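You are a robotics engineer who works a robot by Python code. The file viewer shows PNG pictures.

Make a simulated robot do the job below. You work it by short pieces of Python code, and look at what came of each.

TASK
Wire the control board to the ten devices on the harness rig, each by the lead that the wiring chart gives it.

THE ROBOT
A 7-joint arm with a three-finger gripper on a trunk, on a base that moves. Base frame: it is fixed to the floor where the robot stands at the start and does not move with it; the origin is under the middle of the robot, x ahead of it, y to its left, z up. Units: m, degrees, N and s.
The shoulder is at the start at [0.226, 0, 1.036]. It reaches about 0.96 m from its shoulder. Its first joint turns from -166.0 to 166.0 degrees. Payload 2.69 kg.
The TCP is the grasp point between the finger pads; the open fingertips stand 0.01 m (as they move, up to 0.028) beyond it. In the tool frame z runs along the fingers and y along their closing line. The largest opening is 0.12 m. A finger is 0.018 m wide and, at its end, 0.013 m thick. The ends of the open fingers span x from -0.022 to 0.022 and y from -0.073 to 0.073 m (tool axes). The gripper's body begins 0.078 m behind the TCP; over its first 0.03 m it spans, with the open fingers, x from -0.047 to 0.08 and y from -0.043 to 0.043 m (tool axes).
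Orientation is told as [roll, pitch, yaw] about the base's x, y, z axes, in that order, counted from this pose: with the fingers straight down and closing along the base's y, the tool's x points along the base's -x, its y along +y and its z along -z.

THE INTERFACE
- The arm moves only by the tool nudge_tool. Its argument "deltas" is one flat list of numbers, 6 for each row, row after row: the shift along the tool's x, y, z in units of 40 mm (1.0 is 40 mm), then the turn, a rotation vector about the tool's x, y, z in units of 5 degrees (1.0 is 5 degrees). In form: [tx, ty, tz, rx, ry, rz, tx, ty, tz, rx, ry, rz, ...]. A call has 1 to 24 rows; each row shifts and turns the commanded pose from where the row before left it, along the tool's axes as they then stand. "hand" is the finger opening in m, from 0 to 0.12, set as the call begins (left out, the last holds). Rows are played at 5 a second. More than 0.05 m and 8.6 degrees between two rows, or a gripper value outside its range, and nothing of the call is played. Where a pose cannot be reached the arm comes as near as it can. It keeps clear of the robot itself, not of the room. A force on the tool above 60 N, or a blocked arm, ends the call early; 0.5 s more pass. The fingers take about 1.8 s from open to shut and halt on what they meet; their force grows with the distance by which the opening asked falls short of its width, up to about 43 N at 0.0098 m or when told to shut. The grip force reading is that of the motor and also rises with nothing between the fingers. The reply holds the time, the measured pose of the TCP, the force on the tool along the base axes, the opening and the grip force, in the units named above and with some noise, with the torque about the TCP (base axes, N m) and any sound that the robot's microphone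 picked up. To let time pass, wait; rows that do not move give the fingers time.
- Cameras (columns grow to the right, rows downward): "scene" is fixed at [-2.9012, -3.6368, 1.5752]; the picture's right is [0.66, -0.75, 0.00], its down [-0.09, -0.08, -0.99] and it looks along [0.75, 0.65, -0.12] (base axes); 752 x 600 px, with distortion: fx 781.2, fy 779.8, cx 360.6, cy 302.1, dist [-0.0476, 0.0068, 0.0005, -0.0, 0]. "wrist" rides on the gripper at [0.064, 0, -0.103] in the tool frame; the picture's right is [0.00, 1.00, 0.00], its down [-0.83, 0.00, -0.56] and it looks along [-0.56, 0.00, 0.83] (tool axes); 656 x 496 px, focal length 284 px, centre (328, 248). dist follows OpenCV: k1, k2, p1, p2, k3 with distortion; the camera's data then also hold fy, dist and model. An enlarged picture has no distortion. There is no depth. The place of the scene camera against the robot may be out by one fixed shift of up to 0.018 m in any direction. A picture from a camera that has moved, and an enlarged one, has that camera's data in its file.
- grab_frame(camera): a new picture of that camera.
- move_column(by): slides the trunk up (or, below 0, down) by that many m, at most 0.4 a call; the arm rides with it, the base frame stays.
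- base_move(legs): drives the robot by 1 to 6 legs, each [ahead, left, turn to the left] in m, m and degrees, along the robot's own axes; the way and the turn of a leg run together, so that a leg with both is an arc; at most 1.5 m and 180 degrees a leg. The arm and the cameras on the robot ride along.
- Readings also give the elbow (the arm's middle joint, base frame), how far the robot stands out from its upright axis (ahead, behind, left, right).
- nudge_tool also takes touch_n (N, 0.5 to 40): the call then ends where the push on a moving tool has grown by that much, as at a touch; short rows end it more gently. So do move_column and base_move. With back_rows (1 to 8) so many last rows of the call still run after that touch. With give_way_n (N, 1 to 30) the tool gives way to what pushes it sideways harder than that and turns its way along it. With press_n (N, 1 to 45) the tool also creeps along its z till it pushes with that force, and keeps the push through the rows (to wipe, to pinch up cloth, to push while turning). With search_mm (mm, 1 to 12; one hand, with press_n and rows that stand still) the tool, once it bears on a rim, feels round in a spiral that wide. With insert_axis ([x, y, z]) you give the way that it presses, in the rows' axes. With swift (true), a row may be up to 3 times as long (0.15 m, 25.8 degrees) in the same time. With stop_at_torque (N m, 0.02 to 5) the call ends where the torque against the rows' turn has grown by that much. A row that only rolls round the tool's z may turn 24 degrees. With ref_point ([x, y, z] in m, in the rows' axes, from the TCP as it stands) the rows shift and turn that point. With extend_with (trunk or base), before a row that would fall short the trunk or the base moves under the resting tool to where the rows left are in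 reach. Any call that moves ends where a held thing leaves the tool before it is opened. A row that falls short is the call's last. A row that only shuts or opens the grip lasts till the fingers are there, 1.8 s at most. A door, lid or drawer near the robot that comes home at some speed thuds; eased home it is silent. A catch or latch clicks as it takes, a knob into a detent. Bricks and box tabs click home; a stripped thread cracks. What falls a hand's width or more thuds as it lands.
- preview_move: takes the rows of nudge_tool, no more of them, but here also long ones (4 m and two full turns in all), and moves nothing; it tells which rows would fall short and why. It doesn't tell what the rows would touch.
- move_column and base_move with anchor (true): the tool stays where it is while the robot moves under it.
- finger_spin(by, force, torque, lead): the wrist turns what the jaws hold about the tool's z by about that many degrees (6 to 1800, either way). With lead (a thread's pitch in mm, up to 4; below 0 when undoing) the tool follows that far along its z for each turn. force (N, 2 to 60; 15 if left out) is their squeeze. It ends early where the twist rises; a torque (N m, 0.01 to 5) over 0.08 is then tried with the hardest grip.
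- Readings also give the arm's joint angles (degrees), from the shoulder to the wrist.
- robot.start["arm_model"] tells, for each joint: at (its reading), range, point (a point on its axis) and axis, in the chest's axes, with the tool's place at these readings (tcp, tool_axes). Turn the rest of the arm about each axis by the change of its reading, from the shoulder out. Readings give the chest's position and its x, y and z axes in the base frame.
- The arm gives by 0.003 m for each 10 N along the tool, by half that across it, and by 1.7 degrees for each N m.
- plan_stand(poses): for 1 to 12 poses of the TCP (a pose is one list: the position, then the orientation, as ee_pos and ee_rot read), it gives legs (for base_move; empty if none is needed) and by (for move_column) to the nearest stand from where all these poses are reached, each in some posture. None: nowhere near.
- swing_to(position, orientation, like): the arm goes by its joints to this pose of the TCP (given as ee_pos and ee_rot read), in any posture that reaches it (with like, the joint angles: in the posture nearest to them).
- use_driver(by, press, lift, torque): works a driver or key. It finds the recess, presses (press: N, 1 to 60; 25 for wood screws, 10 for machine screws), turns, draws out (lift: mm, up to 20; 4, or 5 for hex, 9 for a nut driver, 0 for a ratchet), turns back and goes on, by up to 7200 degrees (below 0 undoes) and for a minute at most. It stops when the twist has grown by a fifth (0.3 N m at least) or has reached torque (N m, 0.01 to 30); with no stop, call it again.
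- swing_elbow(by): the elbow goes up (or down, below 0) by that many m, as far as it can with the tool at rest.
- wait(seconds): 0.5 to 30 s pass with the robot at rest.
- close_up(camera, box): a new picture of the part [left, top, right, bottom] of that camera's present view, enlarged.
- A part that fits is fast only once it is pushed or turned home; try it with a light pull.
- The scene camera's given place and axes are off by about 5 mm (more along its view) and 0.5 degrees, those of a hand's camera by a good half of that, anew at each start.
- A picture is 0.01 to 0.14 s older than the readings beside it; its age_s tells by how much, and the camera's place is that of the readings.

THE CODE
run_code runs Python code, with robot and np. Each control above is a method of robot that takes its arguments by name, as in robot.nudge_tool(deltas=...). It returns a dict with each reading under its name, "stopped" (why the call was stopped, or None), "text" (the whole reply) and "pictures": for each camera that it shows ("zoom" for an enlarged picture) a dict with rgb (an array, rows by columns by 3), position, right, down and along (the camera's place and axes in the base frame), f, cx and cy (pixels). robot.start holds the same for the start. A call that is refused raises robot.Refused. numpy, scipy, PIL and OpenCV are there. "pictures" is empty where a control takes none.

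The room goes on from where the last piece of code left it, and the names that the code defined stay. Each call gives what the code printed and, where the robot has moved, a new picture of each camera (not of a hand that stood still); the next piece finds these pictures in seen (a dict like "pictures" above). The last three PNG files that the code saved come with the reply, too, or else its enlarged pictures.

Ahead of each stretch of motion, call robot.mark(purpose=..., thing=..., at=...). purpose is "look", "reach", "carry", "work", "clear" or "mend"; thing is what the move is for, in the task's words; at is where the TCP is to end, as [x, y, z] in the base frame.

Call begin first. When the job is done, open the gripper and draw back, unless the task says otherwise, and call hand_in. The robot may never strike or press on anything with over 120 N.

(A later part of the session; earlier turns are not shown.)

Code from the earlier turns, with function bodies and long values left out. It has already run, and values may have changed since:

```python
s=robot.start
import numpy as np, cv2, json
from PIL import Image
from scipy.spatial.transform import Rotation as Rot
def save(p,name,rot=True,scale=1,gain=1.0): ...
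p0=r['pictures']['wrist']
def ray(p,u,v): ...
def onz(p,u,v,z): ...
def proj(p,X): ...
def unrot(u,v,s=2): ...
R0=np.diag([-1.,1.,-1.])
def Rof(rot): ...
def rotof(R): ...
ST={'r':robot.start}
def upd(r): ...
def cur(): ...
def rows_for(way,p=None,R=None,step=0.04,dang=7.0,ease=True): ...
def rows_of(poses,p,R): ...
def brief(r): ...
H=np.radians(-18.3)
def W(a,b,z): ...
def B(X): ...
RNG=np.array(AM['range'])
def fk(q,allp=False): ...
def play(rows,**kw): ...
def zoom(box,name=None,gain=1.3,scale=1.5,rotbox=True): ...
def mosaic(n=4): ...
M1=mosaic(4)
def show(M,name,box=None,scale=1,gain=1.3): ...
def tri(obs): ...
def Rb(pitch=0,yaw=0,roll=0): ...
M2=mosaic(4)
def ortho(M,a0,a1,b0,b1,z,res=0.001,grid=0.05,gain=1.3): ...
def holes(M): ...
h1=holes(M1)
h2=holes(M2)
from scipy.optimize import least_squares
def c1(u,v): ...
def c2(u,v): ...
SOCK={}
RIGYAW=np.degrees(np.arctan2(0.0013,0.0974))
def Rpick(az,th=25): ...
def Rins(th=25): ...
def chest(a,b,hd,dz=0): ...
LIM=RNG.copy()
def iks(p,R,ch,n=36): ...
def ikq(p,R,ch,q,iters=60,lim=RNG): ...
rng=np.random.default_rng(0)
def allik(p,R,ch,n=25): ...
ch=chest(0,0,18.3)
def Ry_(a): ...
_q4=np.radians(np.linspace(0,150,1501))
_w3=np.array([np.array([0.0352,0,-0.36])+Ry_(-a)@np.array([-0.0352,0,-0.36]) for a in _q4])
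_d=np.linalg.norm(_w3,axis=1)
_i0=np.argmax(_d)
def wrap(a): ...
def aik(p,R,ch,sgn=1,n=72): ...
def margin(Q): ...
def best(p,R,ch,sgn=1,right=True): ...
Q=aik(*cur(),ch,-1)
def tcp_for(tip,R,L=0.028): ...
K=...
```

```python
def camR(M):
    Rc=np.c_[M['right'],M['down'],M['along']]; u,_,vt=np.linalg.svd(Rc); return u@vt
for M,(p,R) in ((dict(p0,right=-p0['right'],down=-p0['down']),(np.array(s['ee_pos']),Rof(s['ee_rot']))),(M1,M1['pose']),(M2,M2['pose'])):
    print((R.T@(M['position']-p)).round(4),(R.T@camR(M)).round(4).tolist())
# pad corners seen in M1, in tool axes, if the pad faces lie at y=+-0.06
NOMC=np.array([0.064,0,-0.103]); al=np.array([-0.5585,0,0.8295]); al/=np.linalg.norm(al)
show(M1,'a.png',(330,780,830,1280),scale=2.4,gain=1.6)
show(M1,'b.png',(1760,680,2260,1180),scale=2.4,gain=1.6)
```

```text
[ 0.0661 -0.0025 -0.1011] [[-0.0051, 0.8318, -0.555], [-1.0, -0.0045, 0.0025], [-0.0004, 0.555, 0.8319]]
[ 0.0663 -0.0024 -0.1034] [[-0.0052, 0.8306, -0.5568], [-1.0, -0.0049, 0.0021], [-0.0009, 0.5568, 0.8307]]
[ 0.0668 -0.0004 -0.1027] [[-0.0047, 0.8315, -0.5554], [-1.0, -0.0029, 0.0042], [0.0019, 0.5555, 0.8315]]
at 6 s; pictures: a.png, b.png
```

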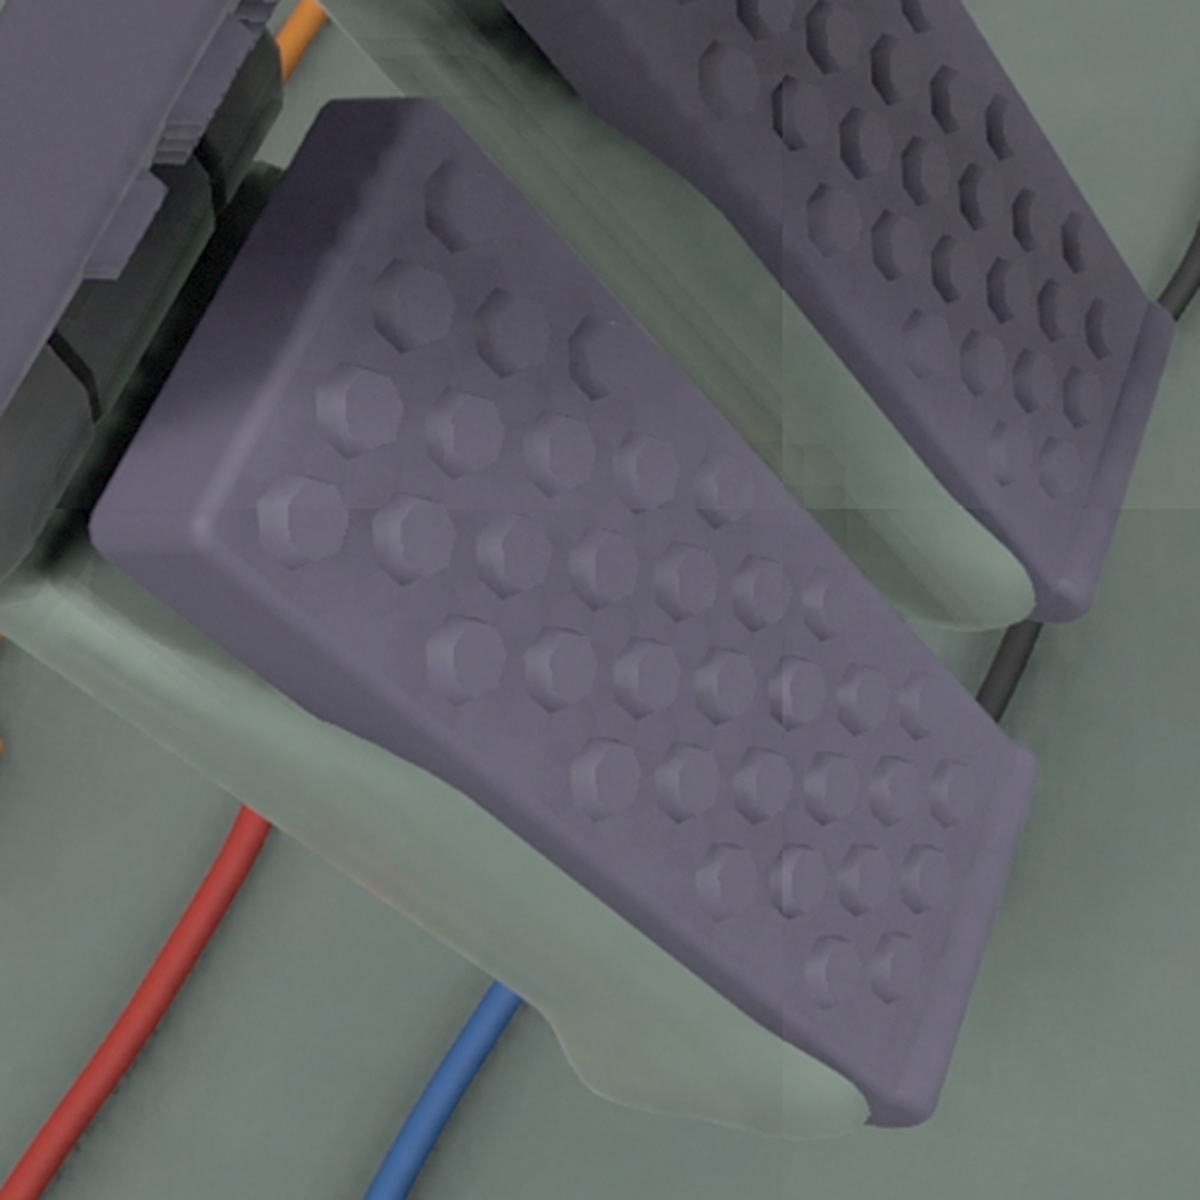

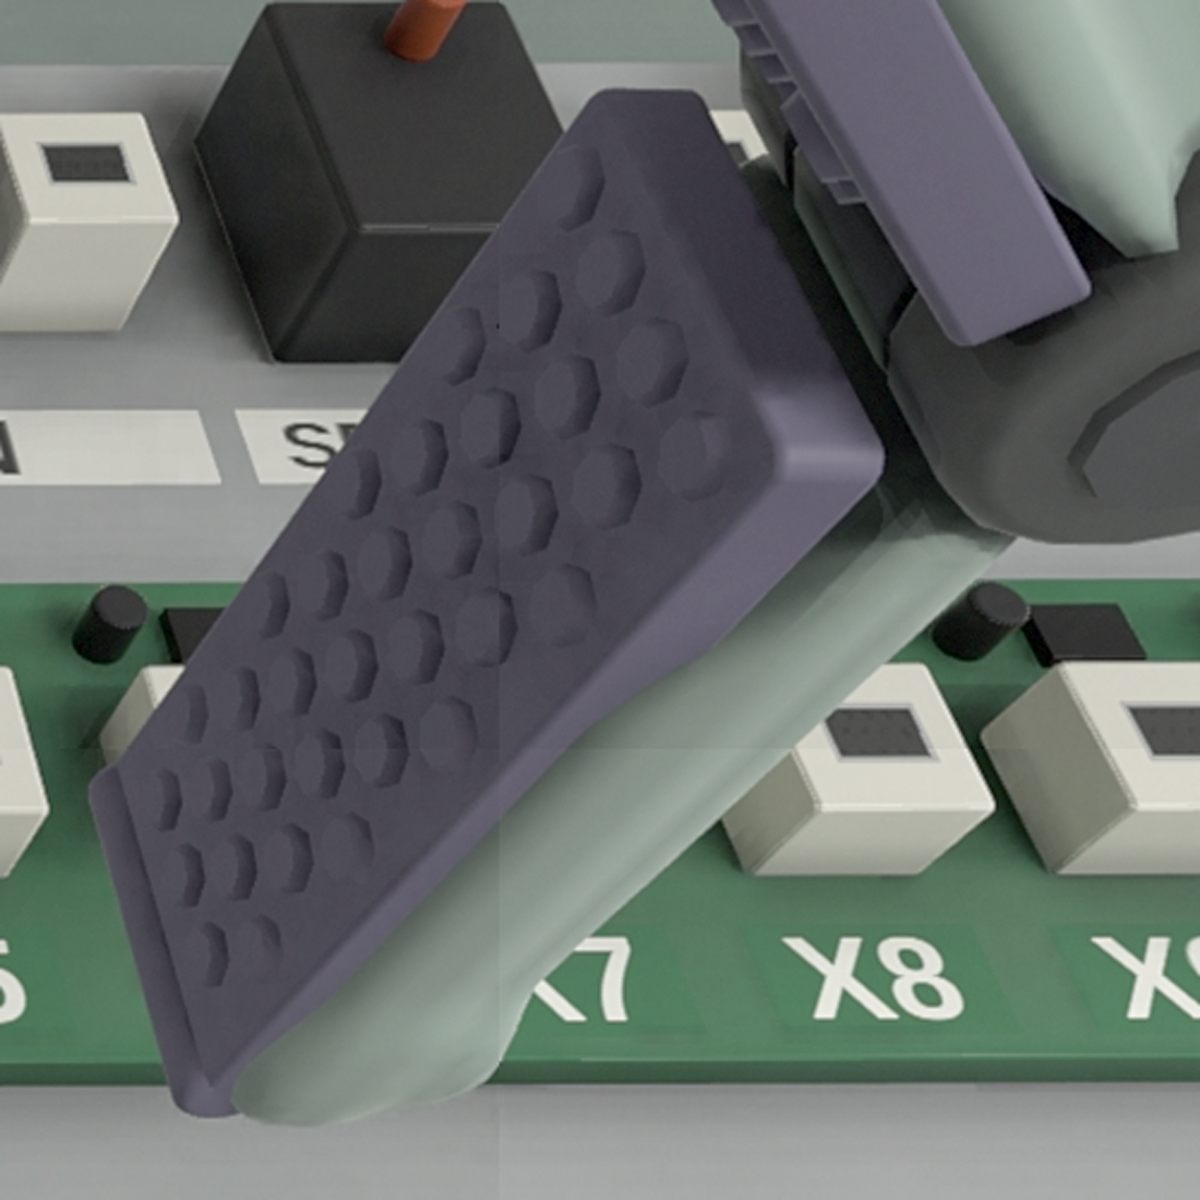

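```python
CT=[]  # samples of the camera's given pose in tool axes
for M,(p,R) in ((dict(p0,right=-p0['right'],down=-p0['down']),(np.array(s['ee_pos']),Rof(s['ee_rot']))),(M1,M1['pose']),(M2,M2['pose'])):
    CT.append((R.T@(M['position']-p),R.T@camR(M)))
def ct(): return np.mean([c[0] for c in CT],0),Rot.from_matrix(np.array([c[1] for c in CT])).mean().as_matrix()
def toolcam(M):
    t,Rc=ct(); return dict(position=t,right=Rc[:,0],down=Rc[:,1],along=Rc[:,2],f=M['f'],cx=M['cx'],cy=M['cy'],rgb=M['rgb'])
TC=toolcam(M1)
def ony(p,u,v,y):
    d=ray(p,u,v); return p['position']+d*(y-p['position'][1])/d[1]
for nm,(u,v),y in [('A base +x',(330+205/2.4,780+525/2.4),.06),('A base -x',(330+432/2.4,780+100/2.4),.06),('A tip +x',(330+932/2.4,780+1115/2.4),.06),('A tip -x',(330+1040/2.4,780+755/2.4),.06),('B tip +x',(330+1087/2.4,780+610/2.4),.06),('B tip -x',(330+1175/2.4,780+315/2.4),.06),
    ('S base +x',(1760+778/2.4,680+460/2.4),-.06),('S base -x',(1760+597/2.4,680+92/2.4),-.06),('S tip +x',(1760+175/2.4,680+1108/2.4),-.06),('S tip -x',(1760+88/2.4,680+780/2.4),-.06)]:
    print(nm,ony(TC,u,v,y).round(4))
Rp=Rpick(180); pre=tcp_for(W(0.60,-0.011,0.862),Rp)-Rp[:,2]*0.09
Q=aik(pre,Rp,ch); Q=Q[(Q[:,2]<0)&(margin(Q)>0)]; print(pre,Q.round(0))
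```

```text
A base +x [ 0.0238  0.06   -0.0374]
A base -x [ 0.0075  0.06   -0.0373]
A tip +x [0.0231 0.06   0.01  ]
A tip -x [0.0056 0.06   0.0097]
B tip +x [-0.0024  0.06    0.0098]
B tip -x [-0.0202  0.06    0.0095]
S base +x [ 0.0107 -0.06   -0.0359]
S base -x [-0.0061 -0.06   -0.0358]
S tip +x [ 0.0092 -0.06    0.013 ]
S tip -x [-0.0089 -0.06    0.0127]
[ 0.61354823 -0.21449763  0.96894432] [[ 74. 110. -88.  90. -55. 112.  38.]
 [ 74. 106. -85.  90. -58. 115.  40.]]
at 6 s; pictures: none, as the robot has not moved
```

```python
Rp=Rpick(180,18); pre=tcp_for(W(0.602,-0.011,0.862),Rp)-Rp[:,2]*0.075
m,q=best(pre,Rp,ch); print(m,q)
Q=aik(pre,Rp,ch); Q=Q[(Q[:,2]<0)&(margin(Q)>0)]; print(Q.round(0))
robot.mark(purpose='reach',thing='purple lead, near plug',at=pre.tolist())
try:
    r=upd(robot.swing_to(position=pre.tolist(),orientation=rotof(Rp).tolist(),like=q.tolist())); print(r['text'])
except robot.Refused as e: print('refused',e)
```

```text
5.726160559557883 [ 79.58896857 105.58644449 -81.34664617  99.30323794 -60.98063666 109.27383944  42.70717836]
[[ 80. 109. -84.  99. -58. 106.  41.]
 [ 80. 106. -81.  99. -61. 109.  43.]
 [ 79. 102. -78.  99. -64. 113.  45.]]
time_s: 12.4
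ee_pos: [0.597, -0.2089, 0.9602]
ee_rot: [0.2, -18.1, 161.7]
wrist_force: [0.0, -0.1, -0.2]
moment: [-0.03, 0.01, 0.01]
finger_gap: 0.12
grip_force: 0.0
joint angles: [79.7, 106.7, -82.1, 99.2, -60.3, 108.6, 42.3]
elbow: [0.3223, -0.3336, 1.1428]
trunk travel left (down, up): [-0.613, 0.001]
robot x, y, heading: [0.0001, -0.0006, -0.1]
stands out: [0.723, 0.306, 0.306, 0.402]
chest position: [0.1245, 0.0006, 1.0363]
chest axes: [[1.0, 0.0, -0.0001], [0.0, 1.0, 0.0001], [0.0001, -0.0001, 1.0]]
at 12 s; pictures: scene, wrist
```

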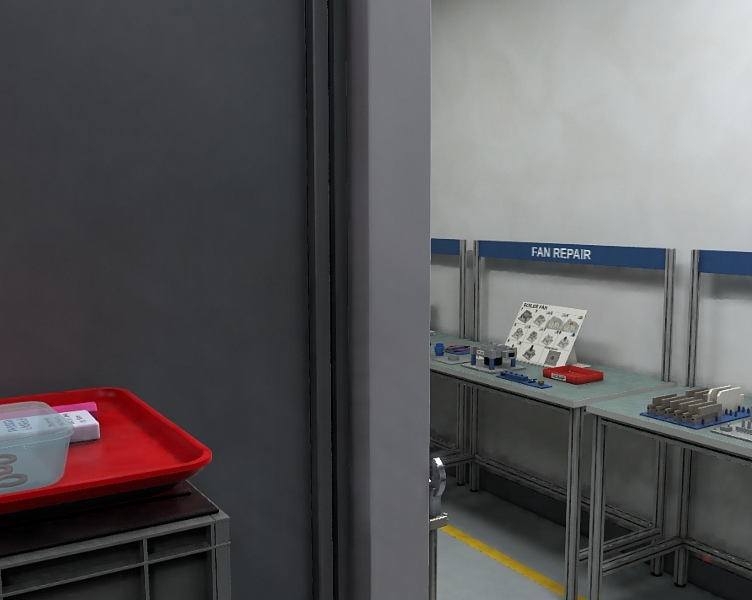

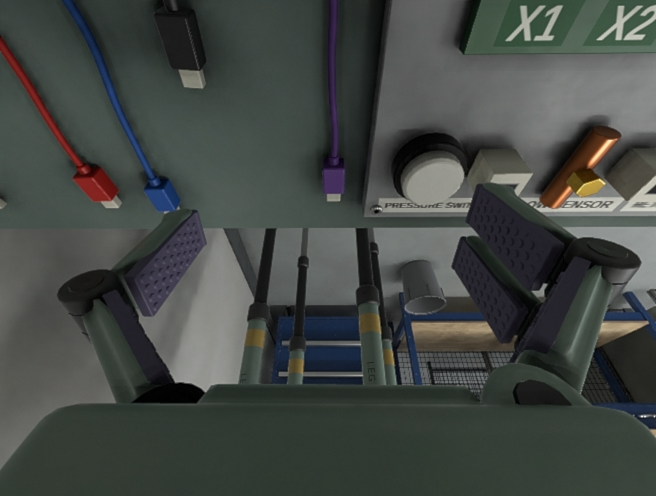

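```python
def addct(M):
    p,R=M['pose']; CT.append((R.T@(M['position']-p),R.T@camR(M)))
def raw(M):  # same picture, not turned
    h,w=M['rgb'].shape[:2]
    return dict(M,rgb=np.ascontiguousarray(M['rgb'][::-1,::-1]),right=-M['right'],down=-M['down'],cx=w-M['cx'],cy=h-M['cy'])
M3=mosaic(4); addct(M3); print(CT[-1][0])
M3r=raw(M3)
show(M3r,'a.png',(1200,500,1700,950),scale=2.6,gain=1.5)
show(M3r,'b.png',(1400,0,2624,950),scale=1.2,gain=1.5)
show(M3r,'c.png',(200,0,1000,900),scale=1.4,gain=1.5)
```

```text
[ 0.06506566 -0.00011152 -0.1038545 ]
at 12 s; pictures: a.png, b.png, c.png
```

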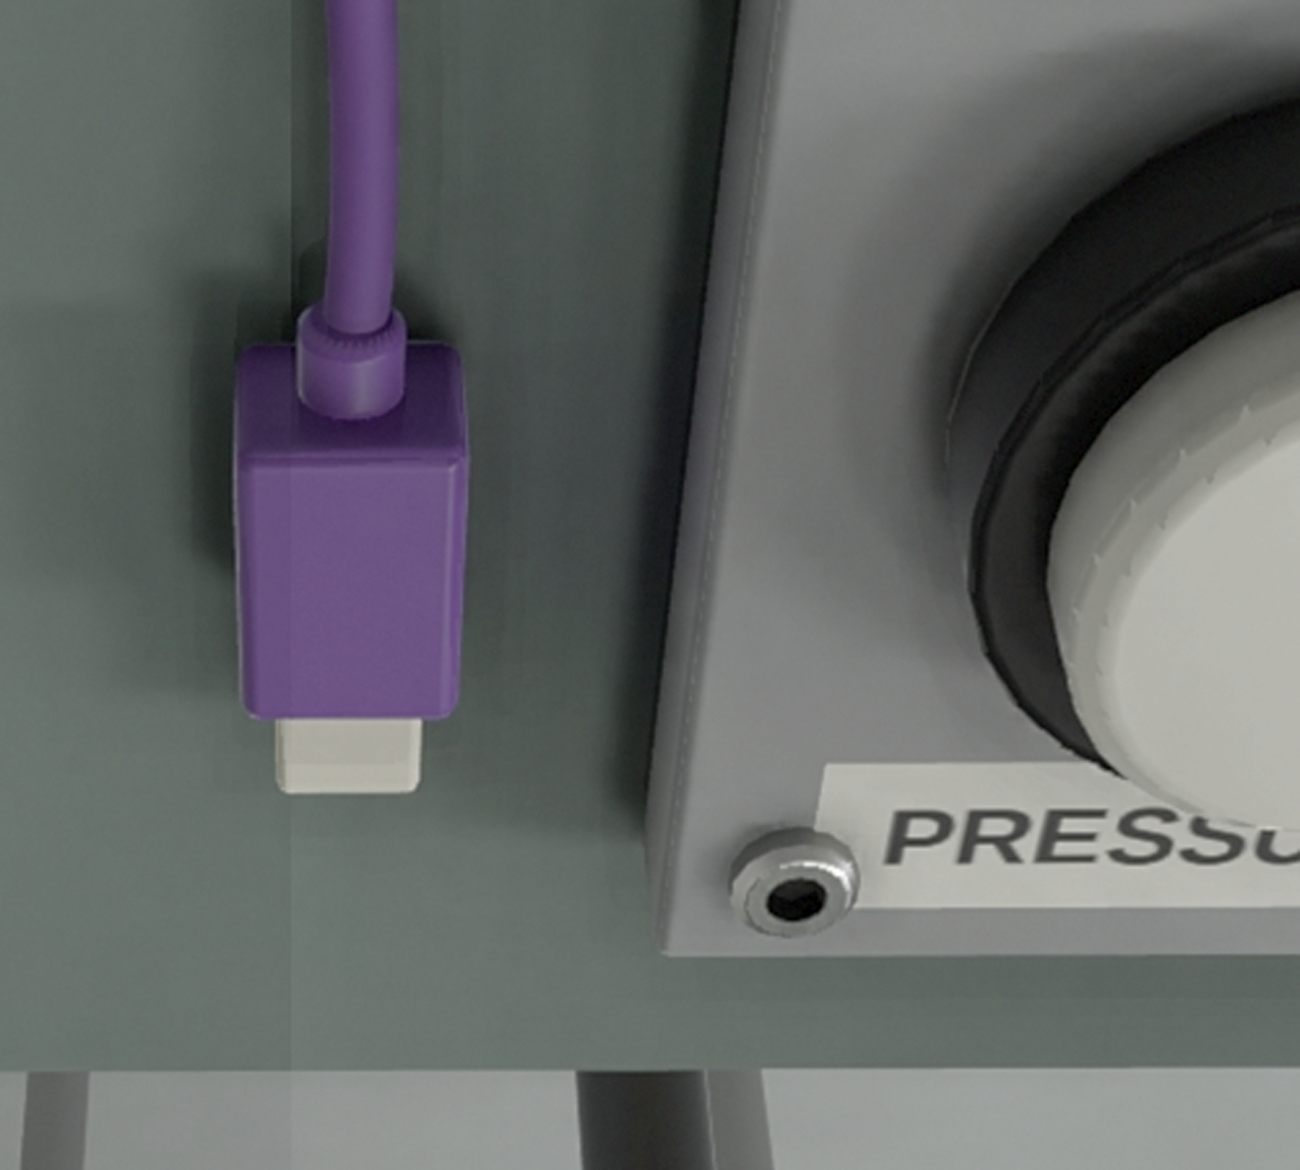

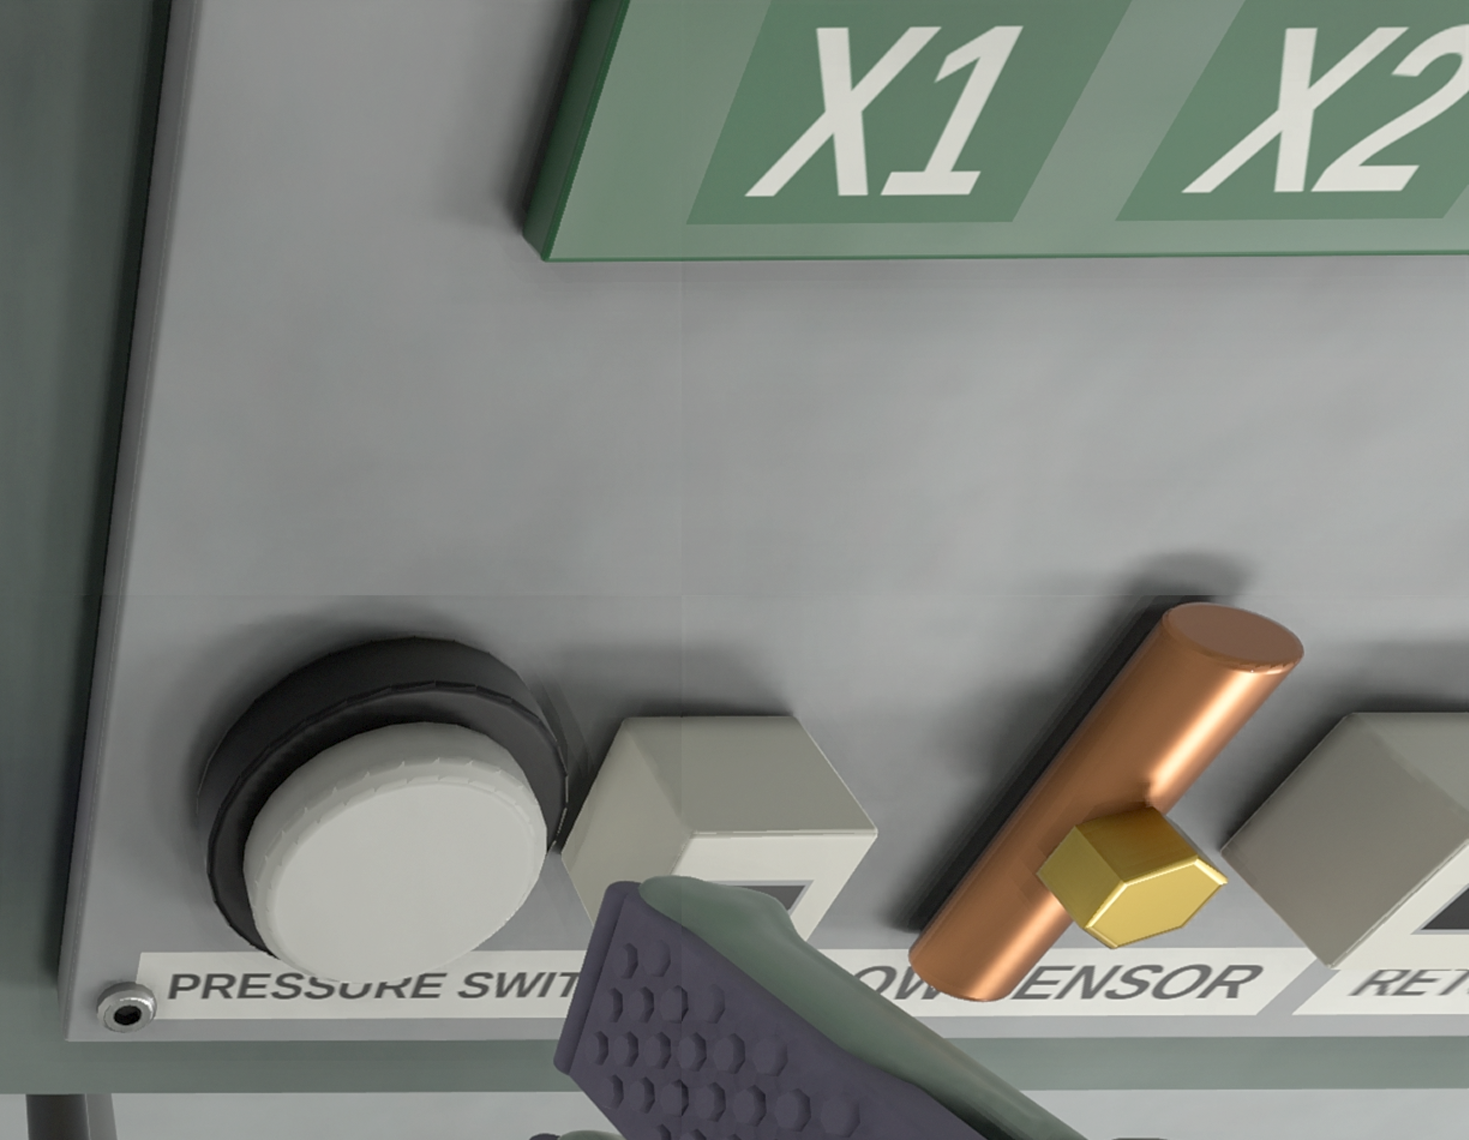

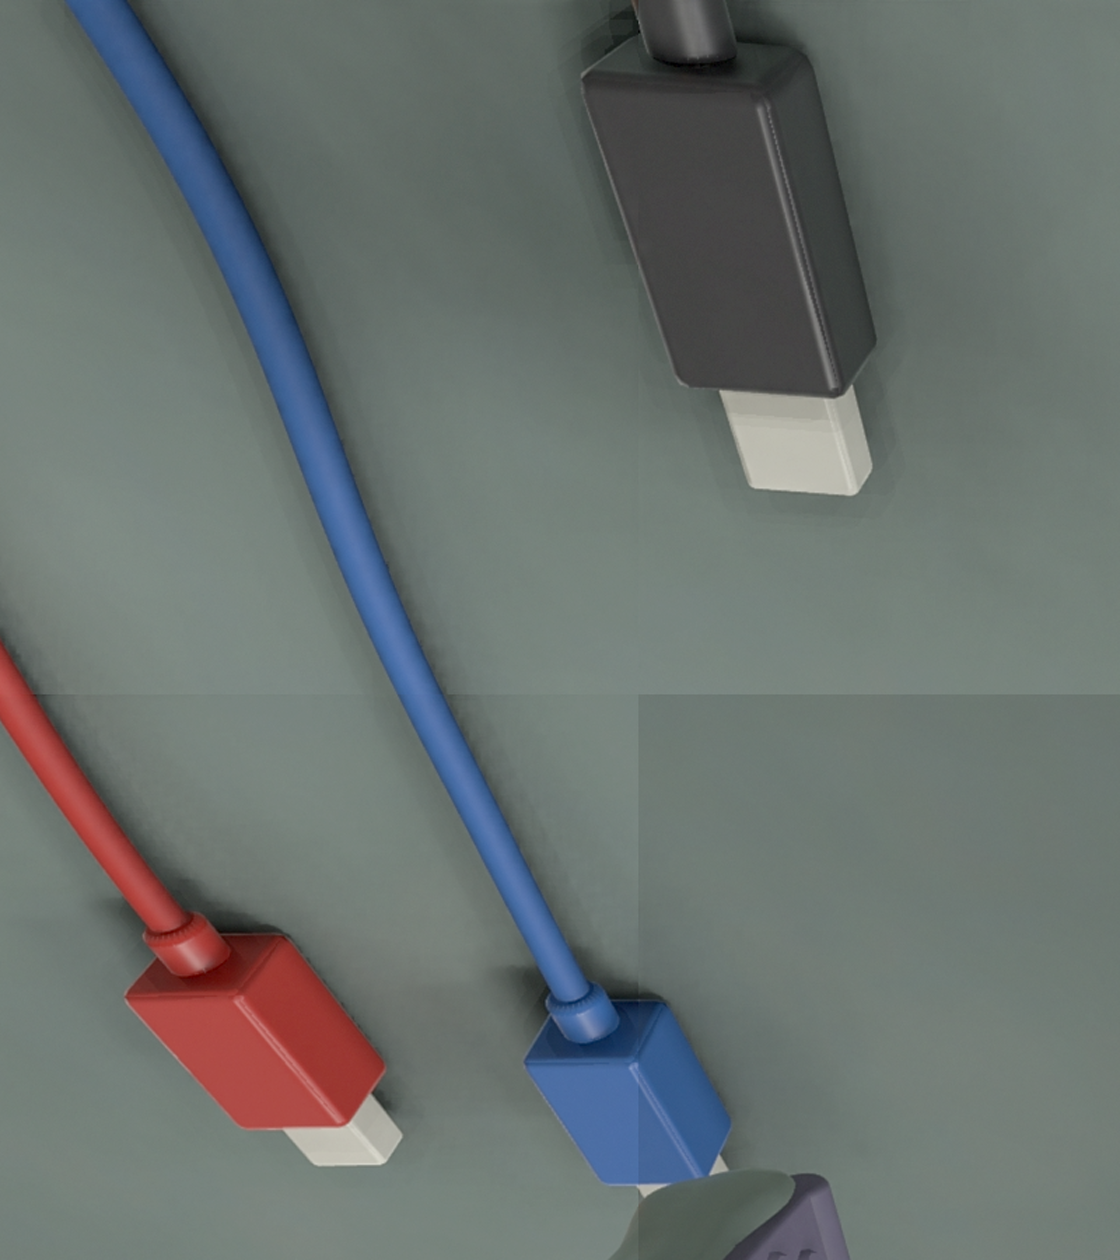

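```python
def patch(M,a,b,z,ha,hb,res=0.0002):
    aa,bb=np.meshgrid(np.arange(ha,-ha-1e-9,-res)+a,np.arange(hb,-hb-1e-9,-res)+b,indexing='ij')
    X=np.stack([aa*np.cos(H)-bb*np.sin(H),aa*np.sin(H)+bb*np.cos(H),np.full_like(aa,z)],-1)
    uv=proj(M,X).astype(np.float32)-0.5
    return cv2.remap(M['rgb'].astype(np.float32).mean(2),uv[...,0],uv[...,1],cv2.INTER_LINEAR)
def match(Mref,M,a,b,z,ha,hb,srch=0.008,res=0.0002,Mz=None):
    t=patch(Mref,a,b,z,ha,hb,res); im=patch(M,a,b,z,ha+srch,hb+srch,res)
    t=cv2.GaussianBlur(t,(0,0),1.2); im=cv2.GaussianBlur(im,(0,0),1.2)
    c=cv2.matchTemplate(im,t,cv2.TM_CCOEFF_NORMED); i,j=np.unravel_index(np.argmax(c),c.shape)
    if min(i,j)<1 or i>=c.shape[0]-1 or j>=c.shape[1]-1: return None,0
    di=0.5*(c[i-1,j]-c[i+1,j])/(c[i-1,j]-2*c[i,j]+c[i+1,j]); dj=0.5*(c[i,j-1]-c[i,j+1])/(c[i,j-1]-2*c[i,j]+c[i,j+1])
    return proj(M,W(a+srch-(i+di)*res,b+srch-(j+dj)*res,z)),c[i,j]
FE={}
def feat(name,uv1,z,ha,hb):
    X=B(onz(M1,*uv1,z)); FE[name]=dict(X=X,ha=ha,hb=hb,obs={'M1':np.array(uv1,float)})
feat('tX1',(1218,1091),0.877,0.009,0.013); feat('tX2',(1347,1091),0.877,0.009,0.013)
for i,u in ((3,1477),(4,1607),(5,1737),(8,2124),(9,2256),(10,2388)): feat('tX%d'%i,(u,1089),0.877,0.009,0.013)
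feat('PRE',(1042,1487),0.871,0.005,0.006); feat('SOR',(1640,1486),0.871,0.006,0.009); feat('screw',(994,1501),0.874,0.003,0.003)
feat('PUMP',(1208,868),0.871,0.008,0.02); feat('GAS',(1467,867),0.871,0.008,0.02); feat('FAN',(1725,866),0.871,0.008,0.02)
VIEWS={'M1':M1,'M2':M2,'M3':M3}
for n,f in FE.items():
    for k in ('M2','M3'):
        uv,c=match(M1,VIEWS[k],*f['X'],f['ha'],f['hb'])
        if c>0.85: f['obs'][k]=uv
    if len(f['obs'])>1:
        X,e=tri([(VIEWS[k],uv) for k,uv in f['obs'].items()]); print(n,list(f['obs']),B(X).round(4),e)
for nm,Xs in SOCK.items():
    ob={}
    for k,hs in (('M1',h1),('M2',h2)):
        d=[np.linalg.norm(h['c']-proj(VIEWS[k],W(*Xs))) for h in hs]
        if min(d)<8: ob[k]=hs[np.argmin(d)]['c']
    FE['h'+nm]=dict(X=Xs.copy(),obs=ob)
print({k:list(v['obs']) for k,v in FE.items() if k[0]=='h'})
```

```text
tX1 ['M1', 'M2', 'M3'] [ 0.6891 -0.1016  0.8847] [array([ 1.5, -0.6]), array([ 0.3, -0.9]), array([ 6.7, -3.5])]
tX2 ['M1', 'M2'] [ 0.6897 -0.1425  0.8837] [array([ 0.1, -0. ]), array([ 0.1, -0.1])]
tX3 ['M1', 'M2'] [ 0.6909 -0.1843  0.8834] [array([ 0.1, -0. ]), array([ 0., -0.])]
tX4 ['M1', 'M2'] [ 0.6914 -0.2262  0.8832] [array([ 0.2, -0. ]), array([ 0., -0.])]
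tX5 ['M1', 'M2'] [ 0.6918 -0.2681  0.883 ] [array([ 0.2, -0. ]), array([-0., -0.])]
tX8 ['M1', 'M2'] [ 0.6928 -0.3927  0.8827] [array([ 0.3, -0. ]), array([-0.1, -0. ])]
tX9 ['M1', 'M2'] [ 0.6931 -0.435   0.8827] [array([ 0.3, -0.1]), array([-0.1,  0. ])]
tX10 ['M1', 'M2'] [ 0.6934 -0.4773  0.8828] [array([ 0.3, -0. ]), array([-0.1, -0. ])]
PRE ['M1', 'M3'] [ 0.5724 -0.0603  0.8761] [array([ 3.6, -1.5]), array([ 5. , -2.1])]
SOR ['M1', 'M3'] [ 0.574  -0.2211  0.8764] [array([ 1.8, -1.8]), array([ 4.7, -1. ])]
screw ['M1', 'M3'] [ 0.5683 -0.0486  0.8787] [array([ 3.6, -1.3]), array([ 4.7, -2. ])]
PUMP ['M1', 'M2'] [ 0.7883 -0.0914  0.8764] [array([ 0. , -0.1]), array([0., 0.])]
GAS ['M1', 'M2'] [ 0.7899 -0.1886  0.8757] [array([ 0.1, -0. ]), array([ 0. , -0.1])]
FAN ['M1', 'M2'] [ 0.7913 -0.2857  0.8753] [array([0.2, 0.1]), array([-0. , -0.1])]
{'hX1': ['M1', 'M2'], 'hX2': ['M1', 'M2'], 'hX3': ['M1', 'M2'], 'hX4': ['M1', 'M2'], 'hX5': ['M1', 'M2'], 'hX6': ['M2'], 'hX7': ['M2'], 'hX8': ['M2'], 'hX9': ['M1', 'M2'], 'hX10': ['M1', 'M2'], 'hPUMP': ['M1', 'M2'], 'hGAS VALVE': ['M1', 'M2'], 'hFAN': ['M1', 'M2'], 'hSPARK UNIT': ['M2'], 'hDIVERTER': ['M2'], 'hPRESSURE SWITCH': ['M1'], 'hFLOW SENSOR': ['M1', 'M2'], 'hRETURN SENSOR': ['M1', 'M2'], 'hOVERHEAT STAT': ['M1', 'M2'], 'hWATER METER': ['M2']}
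at 12 s; pictures: none, as the robot has not moved
```

```python
CAL=np.zeros(6)
def fix(M,c=None):
    c=CAL if c is None else c
    Rc=camR(M); R2=Rc@Rot.from_rotvec(c[3:]).as_matrix()
    return dict(M,position=M['position']+Rc@c[:3],right=R2[:,0],down=R2[:,1],along=R2[:,2])
def bundle():
    global CAL
    names=[n for n,f in FE.items() if len(f['obs'])>1]
    def res(x):
        V={k:fix(v,x[:6]) for k,v in VIEWS.items()}; out=[x[:3]/0.003*0.5,x[3:6]/np.radians(0.3)*0.5]
        Xs=x[6:].reshape(-1,3)
        for n,X in zip(names,Xs):
            for k,uv in FE[n]['obs'].items(): out.append(proj(V[k],W(*X))-uv)
        for grp in ([n for n in names if n[0]=='h'],[n for n in names if n[:2]=='tX'],[n for n in names if n in('PRE','SOR','PUMP','GAS','FAN')]):
            z=np.array([Xs[names.index(n),2] for n in grp]); out.append((z-z.mean())/0.0002)
        return np.concatenate(out)
    o=least_squares(res,np.r_[CAL,np.concatenate([FE[n]['X'] for n in names])],x_scale=0.001,loss='soft_l1')
    CAL=o.x[:6]
    for n,X in zip(names,o.x[6:].reshape(-1,3)): FE[n]['X']=X
    cov=np.linalg.inv(o.jac.T@o.jac)*0.25
    print('CAL',CAL[:3].round(4),np.degrees(CAL[3:]).round(2),'sd',np.sqrt(np.diag(cov))[:6].round(4),'rms',np.sqrt(np.mean(o.fun**2)))
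bundle()
for n,f in FE.items():
    if len(f['obs'])>1: print(n,f['X'].round(4))
t,Rc=ct(); print('true cam in tool',t+Rc@CAL[:3], (Rc@Rot.from_rotvec(CAL[3:]).as_matrix()).round(4))
```

```text
CAL [0.0014 0.0015 0.002 ] [-0.17 -0.06 -0.2 ] sd [0.0002 0.0006 0.0005 0.0008 0.0008 0.0009] rms 0.17607130221403927
tX1 [ 0.6889 -0.1021  0.8794]
tX2 [ 0.6894 -0.1436  0.8793]
tX3 [ 0.6906 -0.1857  0.8793]
tX4 [ 0.6911 -0.2276  0.8793]
tX5 [ 0.6916 -0.2696  0.8793]
tX8 [ 0.693  -0.3943  0.8793]
tX9 [ 0.6935 -0.4368  0.8793]
tX10 [ 0.6939 -0.4792  0.8793]
PRE [ 0.5711 -0.0605  0.8712]
SOR [ 0.5731 -0.2228  0.8713]
screw [ 0.5669 -0.0487  0.8738]
PUMP [ 0.7884 -0.0919  0.8712]
GAS [ 0.79   -0.1896  0.8712]
FAN [ 0.7915 -0.2869  0.8712]
hX1 [ 0.7168 -0.1019  0.8972]
hX2 [ 0.7175 -0.1438  0.8972]
hX3 [ 0.7182 -0.1856  0.8972]
hX4 [ 0.7188 -0.2274  0.8972]
hX5 [ 0.7195 -0.2691  0.8972]
hX9 [ 0.7219 -0.4364  0.8972]
hX10 [ 0.7225 -0.4781  0.8973]
hPUMP [ 0.8244 -0.1174  0.8972]
hGAS VALVE [ 0.8259 -0.2148  0.8972]
hFAN [ 0.8272 -0.3124  0.8972]
hFLOW SENSOR [ 0.6112 -0.218   0.8972]
hRETURN SENSOR [ 0.6128 -0.3156  0.8972]
hOVERHEAT STAT [ 0.6143 -0.4132  0.8972]
true cam in tool [ 0.06619189 -0.00277116 -0.10020331] [[-0.008   0.8329 -0.5533]
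 [-1.     -0.0072  0.0035]
 [-0.0011  0.5533  0.833 ]]
at 12 s; pictures: none, as the robot has not moved
```

```python
def toolcam(M):
    t,Rc=ct(); return fix(dict(M,position=t,right=Rc[:,0],down=Rc[:,1],along=Rc[:,2]))
TC=toolcam(M1)
for nm,(u,v),y in [('A base +x',(330+205/2.4,780+525/2.4),.06),('A base -x',(330+432/2.4,780+100/2.4),.06),('A tip +x',(330+932/2.4,780+1115/2.4),.06),('A tip -x',(330+1040/2.4,780+755/2.4),.06),('B tip +x',(330+1087/2.4,780+610/2.4),.06),('B tip -x',(330+1175/2.4,780+315/2.4),.06),
    ('S base +x',(1760+778/2.4,680+460/2.4),-.06),('S base -x',(1760+597/2.4,680+92/2.4),-.06),('S tip +x',(1760+175/2.4,680+1108/2.4),-.06),('S tip -x',(1760+88/2.4,680+780/2.4),-.06)]:
    print(nm,ony(TC,u,v,y).round(4))
F1=fix(M1); F3=raw(fix(M3))
def c3(u,v): return (1200+u/2.6,500+v/2.6)
for nm,a,b in [('tRL',(360,246),(234,460)),('tRR',(620,248),(469,458)),('tFL',(272,678),(243,718)),('tFR',(545,680),(458,718)),('bRR',(684,310),(462,342)),('nL',(293,880),(279,793)),('nR',(490,882),(420,792))]:
    X,e=tri([(F1,c2(*a)),(F3,c3(*b))]); print(nm,B(X).round(4),e)
X,e=tri([(F1,(959,1542)),(F3,c3(664,955))]); print('plate corner',B(X).round(4),e)
for z in (0.85,0.853,0.856,0.86): print(z,B(onz(F3,*c3(645,815),z)).round(4),B(onz(F3,*c3(738,10),z)).round(4),B(onz(F3,*c3(300,1071),z)).round(4),B(onz(F1,900,1681,z)).round(4))
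print(B(onz(F3,*c3(778,10),0.871)))
```

```text
A base +x [ 0.0233  0.06   -0.034 ]
A base -x [ 0.0068  0.06   -0.0339]
A tip +x [0.0227 0.06   0.0142]
A tip -x [0.005  0.06   0.0139]
B tip +x [-0.0032  0.06    0.014 ]
B tip -x [-0.0211  0.06    0.0136]
S base +x [ 0.0114 -0.06   -0.0347]
S base -x [-0.0052 -0.06   -0.0345]
S tip +x [ 0.0101 -0.06    0.0134]
S tip -x [-0.0078 -0.06    0.0132]
tRL [ 0.6047 -0.0061  0.8705] [array([-0.7,  0.2]), array([ 1. , -0.5])]
tRR [ 0.6049 -0.0215  0.8706] [array([ 0.5, -0.2]), array([-0.8,  0.4])]
tFL [ 0.5813 -0.0064  0.8696] [array([-0.1,  0. ]), array([ 0.1, -0. ])]
tFR [ 0.5814 -0.0219  0.8697] [array([ 0.9, -0.3]), array([-1.2,  0.6])]
bRR [ 0.6049 -0.0216  0.8574] [array([ 0.5, -0.1]), array([-0.7,  0.3])]
nL [ 0.5714 -0.009   0.8668] [array([ 0.2, -0. ]), array([-0.2,  0.1])]
nR [ 0.5715 -0.0198  0.8666] [array([ 0.2, -0. ]), array([-0.2,  0.1])]
plate corner [ 0.5573 -0.04    0.8699] [array([-0.5,  0.2]), array([ 0.6, -0.3])]
0.85 [ 0.5539 -0.0401  0.85  ] [ 0.6252 -0.0391  0.85  ] [ 0.5215 -0.0111  0.85  ] [ 0.5263 -0.0249  0.85  ]
0.853 [ 0.5566 -0.0396  0.853 ] [ 0.6269 -0.0386  0.853 ] [ 0.5248 -0.0111  0.853 ] [ 0.5262 -0.0258  0.853 ]
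0.856 [ 0.5594 -0.0391  0.856 ] [ 0.6285 -0.0381  0.856 ] [ 0.5281 -0.0111  0.856 ] [ 0.5261 -0.0268  0.856 ]
0.86 [ 0.5631 -0.0385  0.86  ] [ 0.6306 -0.0375  0.86  ] [ 0.5325 -0.011   0.86  ] [ 0.5259 -0.028   0.86  ]
[ 0.63660697 -0.03803052  0.871     ]
at 12 s; pictures: none, as the robot has not moved
```

```python
from scipy.ndimage import map_coordinates, gaussian_filter
from scipy.spatial import ConvexHull
DIM=dict(L=0.024,w=0.0156,h=0.0134,nl=0.010,nw=0.0112,nh=0.0072,r=0.001,nr=0.0006)
def boxpts(x0,x1,w,h,r):
    return np.array([[x,y,z] for x in (x0+r,x1-r) for y in (-w/2+r,w/2-r) for z in (-h/2+r,h/2-r)])
def parts(D):
    ang=np.linspace(0,2*np.pi,12,endpoint=False)
    rel=np.array([[x,0.003*np.cos(a),0.003*np.sin(a)] for x in (-0.0045,0.001) for a in ang])
    return [(boxpts(0,D['L'],D['w'],D['h'],D['r']),D['r']),(boxpts(D['L']-0.002,D['L']+D['nl'],D['nw'],D['nh'],D['nr']),D['nr']),(rel,0.0006)]
def sil(V,p,R,D,sp=0.0012):
    """samples on the outline: (part, i, j, t)"""
    P=parts(D); UV=[proj(V,p+pt@R.T) for pt,_ in P]; sc=V['f']/((p-V['position'])@V['along'])
    HU=[ConvexHull(u) for u in UV]; out=[]
    camx=(R.T@(V['position']-p))[0]
    for k in (0,1):
        vs=HU[k].vertices
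        for i,j in zip(vs,np.roll(vs,-1)):
            e=UV[k][j]-UV[k][i]; ln=np.linalg.norm(e); n=max(1,int(ln/(sp*sc)))
            if ln<0.001*sc: continue
            nrm=np.array([e[1],-e[0]])/ln
            for t in (np.arange(n)+.5)/n:
                q=UV[k][i]+e*t+nrm*P[k][1]*sc
                ins=lambda m,g:(HU[m].equations[:,:2]@q+HU[m].equations[:,2]).max()<(P[m][1]+g)*sc
                if k==1 and ins(0,0.0007): continue
                if k==0 and ins(2,0.001): continue
                if k==0 and camx>D['L'] and ins(1,0.0003): continue
                out.append((k,i,j,t))
    return np.array(out)
def silpts(V,p,R,D,S):
    P=parts(D); k=S[:,0].astype(int); A=np.array([P[0][0],P[1][0]]); rr=np.array([P[0][1],P[1][1]])[k]
    Xi=p+A[k,S[:,1].astype(int)]@R.T; Xj=p+A[k,S[:,2].astype(int)]@R.T; X=Xi+(Xj-Xi)*S[:,3:4]
    e=proj(V,Xj)-proj(V,Xi); n=np.c_[e[:,1],-e[:,0]]/np.linalg.norm(e,axis=1)[:,None]
    d=X-V['position']; d/=np.linalg.norm(d,axis=1)[:,None]
    n3=np.cross(Xj-Xi,d); n3/=np.linalg.norm(n3,axis=1)[:,None]
    sg=np.sign(((proj(V,X+n3*1e-4)-proj(V,X))*n).sum(1))
    return proj(V,X+n3*(sg*rr)[:,None]),n,V['f']/((X-V['position'])@V['along'])
def featim(V):
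    if '_f' not in V:
        lab=cv2.cvtColor(np.ascontiguousarray(V['rgb']),cv2.COLOR_RGB2LAB).astype(np.float32); lab[...,1:]*=2.0
        V['_f']=cv2.GaussianBlur(lab,(0,0),1.0)
    return V['_f']
def fitplug(Vs,p,R,sig,D=None,rngs=(0.003,0.002,0.001,0.0006,0.0005),free=(),mask=None,Rp=None):
    """sig: prior sd of shift (3, in axes Rp or the plug's) and turn (3, plug axes)"""
    D=dict(D or DIM); p0_,R0_=np.array(p,float),R.copy(); sig=np.array(sig,float); x=np.zeros(6+len(free)); Rp=R0_ if Rp is None else Rp
    def un(x):
        DD=dict(D); DD.update({k:D[k]+x[6+i] for i,k in enumerate(free)})
        return p0_+Rp@x[:3],R0_@Rot.from_rotvec(x[3:6]).as_matrix(),DD
    for rg in rngs:
        p,R,DD=un(x); obs=[]
        for V in Vs:
            S=sil(V,p,R,DD); uv,n,sc=silpts(V,p,R,DD,S)
            if mask is not None:
                ok=mask(V,uv); S,uv,n,sc=S[ok],uv[ok],n[ok],sc[ok]
            ts=np.linspace(-1,1,41); G=uv[:,None]+n[:,None]*(ts[None,:]*rg*sc[:,None])[...,None]
            F=featim(V); smp=lambda G: cv2.remap(F,(G[...,0]-.5).astype(np.float32),(G[...,1]-.5).astype(np.float32),cv2.INTER_LINEAR)
            tg=np.c_[-n[:,1],n[:,0]][:,None]*(0.0004*sc)[:,None,None]
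            g=np.linalg.norm(sum(smp(G+n[:,None]+tg*k)-smp(G-n[:,None]+tg*k) for k in(-1,0,1)),axis=2)/3
            g2=g*np.exp(-ts**2*0.5); im=g2.argmax(1); gm=g[np.arange(len(g)),im]
            ok=(im>0)&(im<40)&(gm>4)
            obs.append((V,S[ok],G[np.arange(len(g)),im][ok],np.minimum(1,gm[ok]/20)))
        def res(x):
            p,R,DD=un(x); out=[]
            for V,S,q,w in obs:
                if len(S)==0: continue
                uv,n,sc=silpts(V,p,R,DD,S); out.append(((uv-q)*n).sum(1)/sc/max(0.00015,rg/5)*w)
            r=np.concatenate(out); r=np.sign(r)*np.sqrt(np.log1p(r**2))
            return np.r_[r,x[:6]/sig,x[6:]/0.002]
        o=least_squares(res,x,x_scale=np.r_[[1e-3]*3,[0.03]*3,[1e-3]*len(free)]); x=o.x
    p,R,DD=un(x); rr=o.fun[:-len(x)]
    return p,R,DD,dict(n=len(rr),inl=float((np.abs(rr)<1).mean()),x=x)
def overlay(V,p,R,D=None,size=700,half=0.03,gain=1.5,extra=()):
    D=D or DIM; c3_=p+R[:,0]*0.015; c=proj(V,c3_); sc=V['f']/((c3_-V['position'])@V['along']); hp=half*sc; k=size/2/hp
    A=np.array([[k,0,size/2-k*(c[0]-.5)-.5],[0,k,size/2-k*(c[1]-.5)-.5]])
    im=cv2.warpAffine(np.ascontiguousarray(V['rgb']),A,(size,size),flags=cv2.INTER_CUBIC); im=np.clip((im/255.)**(1/gain)*255,0,255).astype(np.uint8)
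    uv,_,_=silpts(V,p,R,D,sil(V,p,R,D))
    for q in (uv-c)*k+size/2-.5: cv2.circle(im,(int(round(q[0])),int(round(q[1]))),2,(255,255,0),-1)
    for X in extra:
        q=(proj(V,X)-c)*k+size/2-.5; cv2.drawMarker(im,(int(round(q[0])),int(round(q[1]))),(0,255,255),cv2.MARKER_CROSS,8,1)
    return im
def Rflat(az,roll=0): return Rot.from_euler('xz',[roll,az-18.3],degrees=True).as_matrix()
def az_of(R): return wrap(np.degrees(np.arctan2(R[1,0],R[0,0]))+18.3)
ims=[]
for nm,a,b in (('purple',0.605,-0.014),('blue',0.586,0.1245),('red',0.596,0.170)):
    p,R,D,inf=fitplug([F1,F3],W(a,b,0.8632),Rflat(180),[.003,.003,.002,.02,.02,.1],free=('L','w','h','nl','nw','nh'))
    print(nm,B(p).round(4),az_of(R).round(1),R[2].round(3),{k:round(v,4) for k,v in D.items()},inf['n'],inf['inl'])
    ims.append(np.vstack([overlay(V,p,R,D,500) for V in (F1,F3)]))
Image.fromarray(np.hstack(ims)).save('a.png')
```

```text
purple [ 0.6049 -0.0138  0.8638] -179.1 [ 0.003 -0.014  1.   ] {'L': np.float64(0.0235), 'w': np.float64(0.0158), 'h': np.float64(0.013), 'nl': np.float64(0.0101), 'nw': np.float64(0.0109), 'nh': np.float64(0.0062), 'r': 0.001, 'nr': 0.0006} 137 0.9708029197080292
blue [0.5852 0.1218 0.8632] -179.3 [ 0.013 -0.012  1.   ] {'L': np.float64(0.0234), 'w': np.float64(0.0159), 'h': np.float64(0.0129), 'nl': np.float64(0.01), 'nw': np.float64(0.0107), 'nh': np.float64(0.0067), 'r': 0.001, 'nr': 0.0006} 142 0.8380281690140845
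red [0.5957 0.1681 0.8631] -178.0 [ 0.014 -0.     1.   ] {'L': np.float64(0.0235), 'w': np.float64(0.0157), 'h': np.float64(0.0131), 'nl': np.float64(0.01), 'nw': np.float64(0.0112), 'nh': np.float64(0.0062), 'r': 0.001, 'nr': 0.0006} 164 0.8353658536585366
at 12 s; pictures: a.png
```

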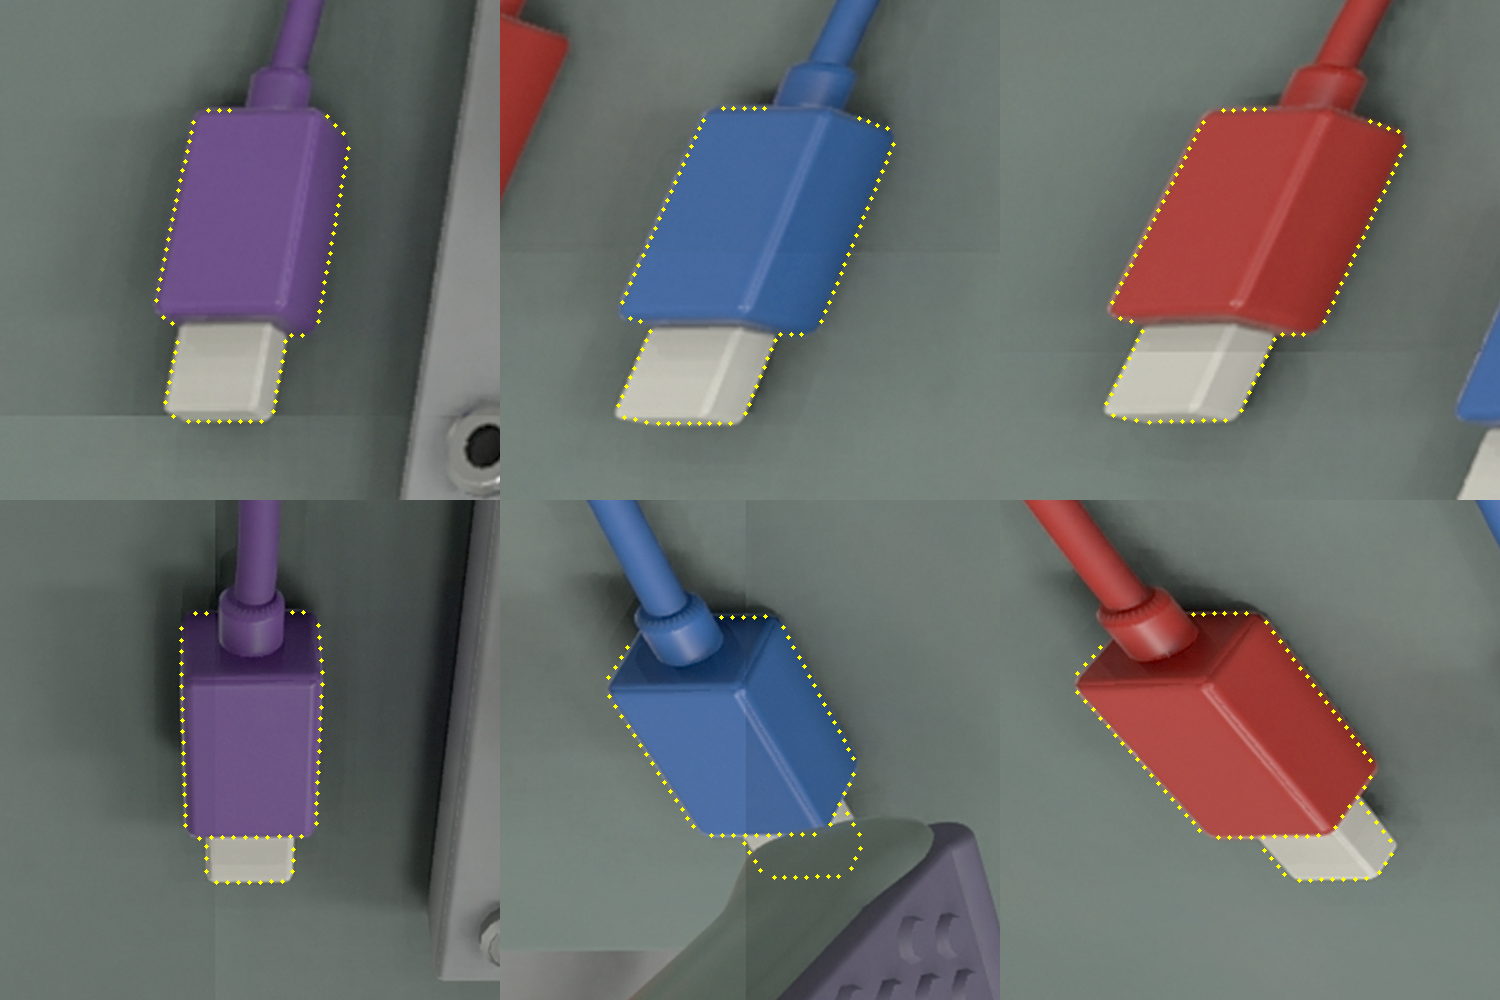

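```python
DIM.update(L=0.0235,w=0.0158,h=0.013,nl=0.010,nw=0.011,nh=0.0064)
ZT=0.857
PUR=fitplug([F1,F3],W(0.605,-0.014,0.8635),Rflat(180),[.003,.003,.002,.02,.02,.1])
def pose_from(pic,turned=False):
    M=pic if turned else dict(pic,right=-pic['right'],down=-pic['down'])
    t,Rc=CTF; R=camR(M)@Rc.T; return M['position']-R@t,R
CTF=ct()
def cur():
    return pose_from(robot.grab_frame(camera='wrist')['pictures']['wrist'])
def turn(z): return dict(z,rgb=np.ascontiguousarray(z['rgb'][::-1,::-1]),right=-z['right'],down=-z['down'],cx=656-z['cx'],cy=496-z['cy'])
def toolcam(M):
    t,Rc=CTF; return fix(dict(M,position=t,right=Rc[:,0],down=Rc[:,1],along=Rc[:,2]))
def look_at(X=None,half=0.035,tool=None):
    """sharp calibrated picture round a world point (or a point in tool axes)"""
    b=robot.grab_frame(camera='wrist')['pictures']['wrist']
    if tool is not None: p,R=pose_from(b); X=p+R@np.array(tool)
    V=raw(fix(turn(b))); c=proj(V,X); hp=max(41.4,half*V['f']/((X-V['position'])@V['along'])); hw=hp*656/496
    c=np.array([np.clip(c[0],hw,656-hw),np.clip(c[1],hp,496-hp)])
    z=robot.close_up(camera='wrist',box=[c[0]-hw,c[1]-hp,c[0]+hw,c[1]+hp])['pictures']['zoom']
    t=turn(z); V=raw(fix(t)); V['pose']=pose_from(z); V['given']=t
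    return V
TIP=np.array([0.0008,0,0.0315])
def grasp_pose(pp,Rpl,th=30,sT=0.010,c=0.0003,side=0.0):
    az=az_of(Rpl); R=Rpick(az,th); n=Rflat(az)[:,0]
    T=pp+n*sT+R[:,1]*side; T[2]=ZT+c+0.022*np.sin(np.radians(th))
    return T-R@TIP,R
g,Rg=grasp_pose(*PUR[:2],side=-0.0005)
pre=g+np.array([0,0,0.022])
rows=rows_for([(pre,Rg)],step=0.008,dang=1.6); print(len(rows),best(g,Rg,ch),best(pre,Rg,ch))
pv=robot.preview_move(deltas=rows.ravel().tolist())['text']; print(pv)
if pv.startswith('every'):
    robot.mark(purpose='reach',thing='purple lead, near plug',at=g.tolist())
    r=play(rows,hand=0.023); brief(r); print(cur()[0]-pre,rotof(cur()[1]),rotof(Rg))
    M4=mosaic(4); show(raw(M4),'a.png',(900,400,1750,1500),scale=1.2,gain=1.6)
```

```text
8 (np.float64(7.140634329179207), array([ 77.0913119 , 105.0559602 , -93.71315898,  98.56174935, -56.86430894, 107.85936567,  39.71020681])) (np.float64(5.105325867653974), array([ 77.24084344, 106.25765939, -91.64902111,  97.83974388, -55.30591216, 109.89467413,  39.98232934]))
every row is in reach
{'time_s': 14.3, 'ee_pos': [0.5788, -0.2049, 0.9159], 'ee_rot': [-0.2, -30.1, 162.9], 'wrist_force': [0.7, -0.2, -0.6], 'moment': [0.02, 0.05, 0.0], 'finger_gap': 0.0227, 'grip_force': 0.1, 'joint angles': [76.5, 108.4, -93.9, 96.9, -53.8, 108.2, 38.2], 'elbow': [0.3408, -0.3264, 1.1492], 'stopped': None}
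[ 0.00088011 -0.00271137  0.00060306] [ -0.15037806 -30.18156042 162.62788184] [  0.         -30.         162.57257532]
at 14 s; pictures: scene, wrist, a.png
```

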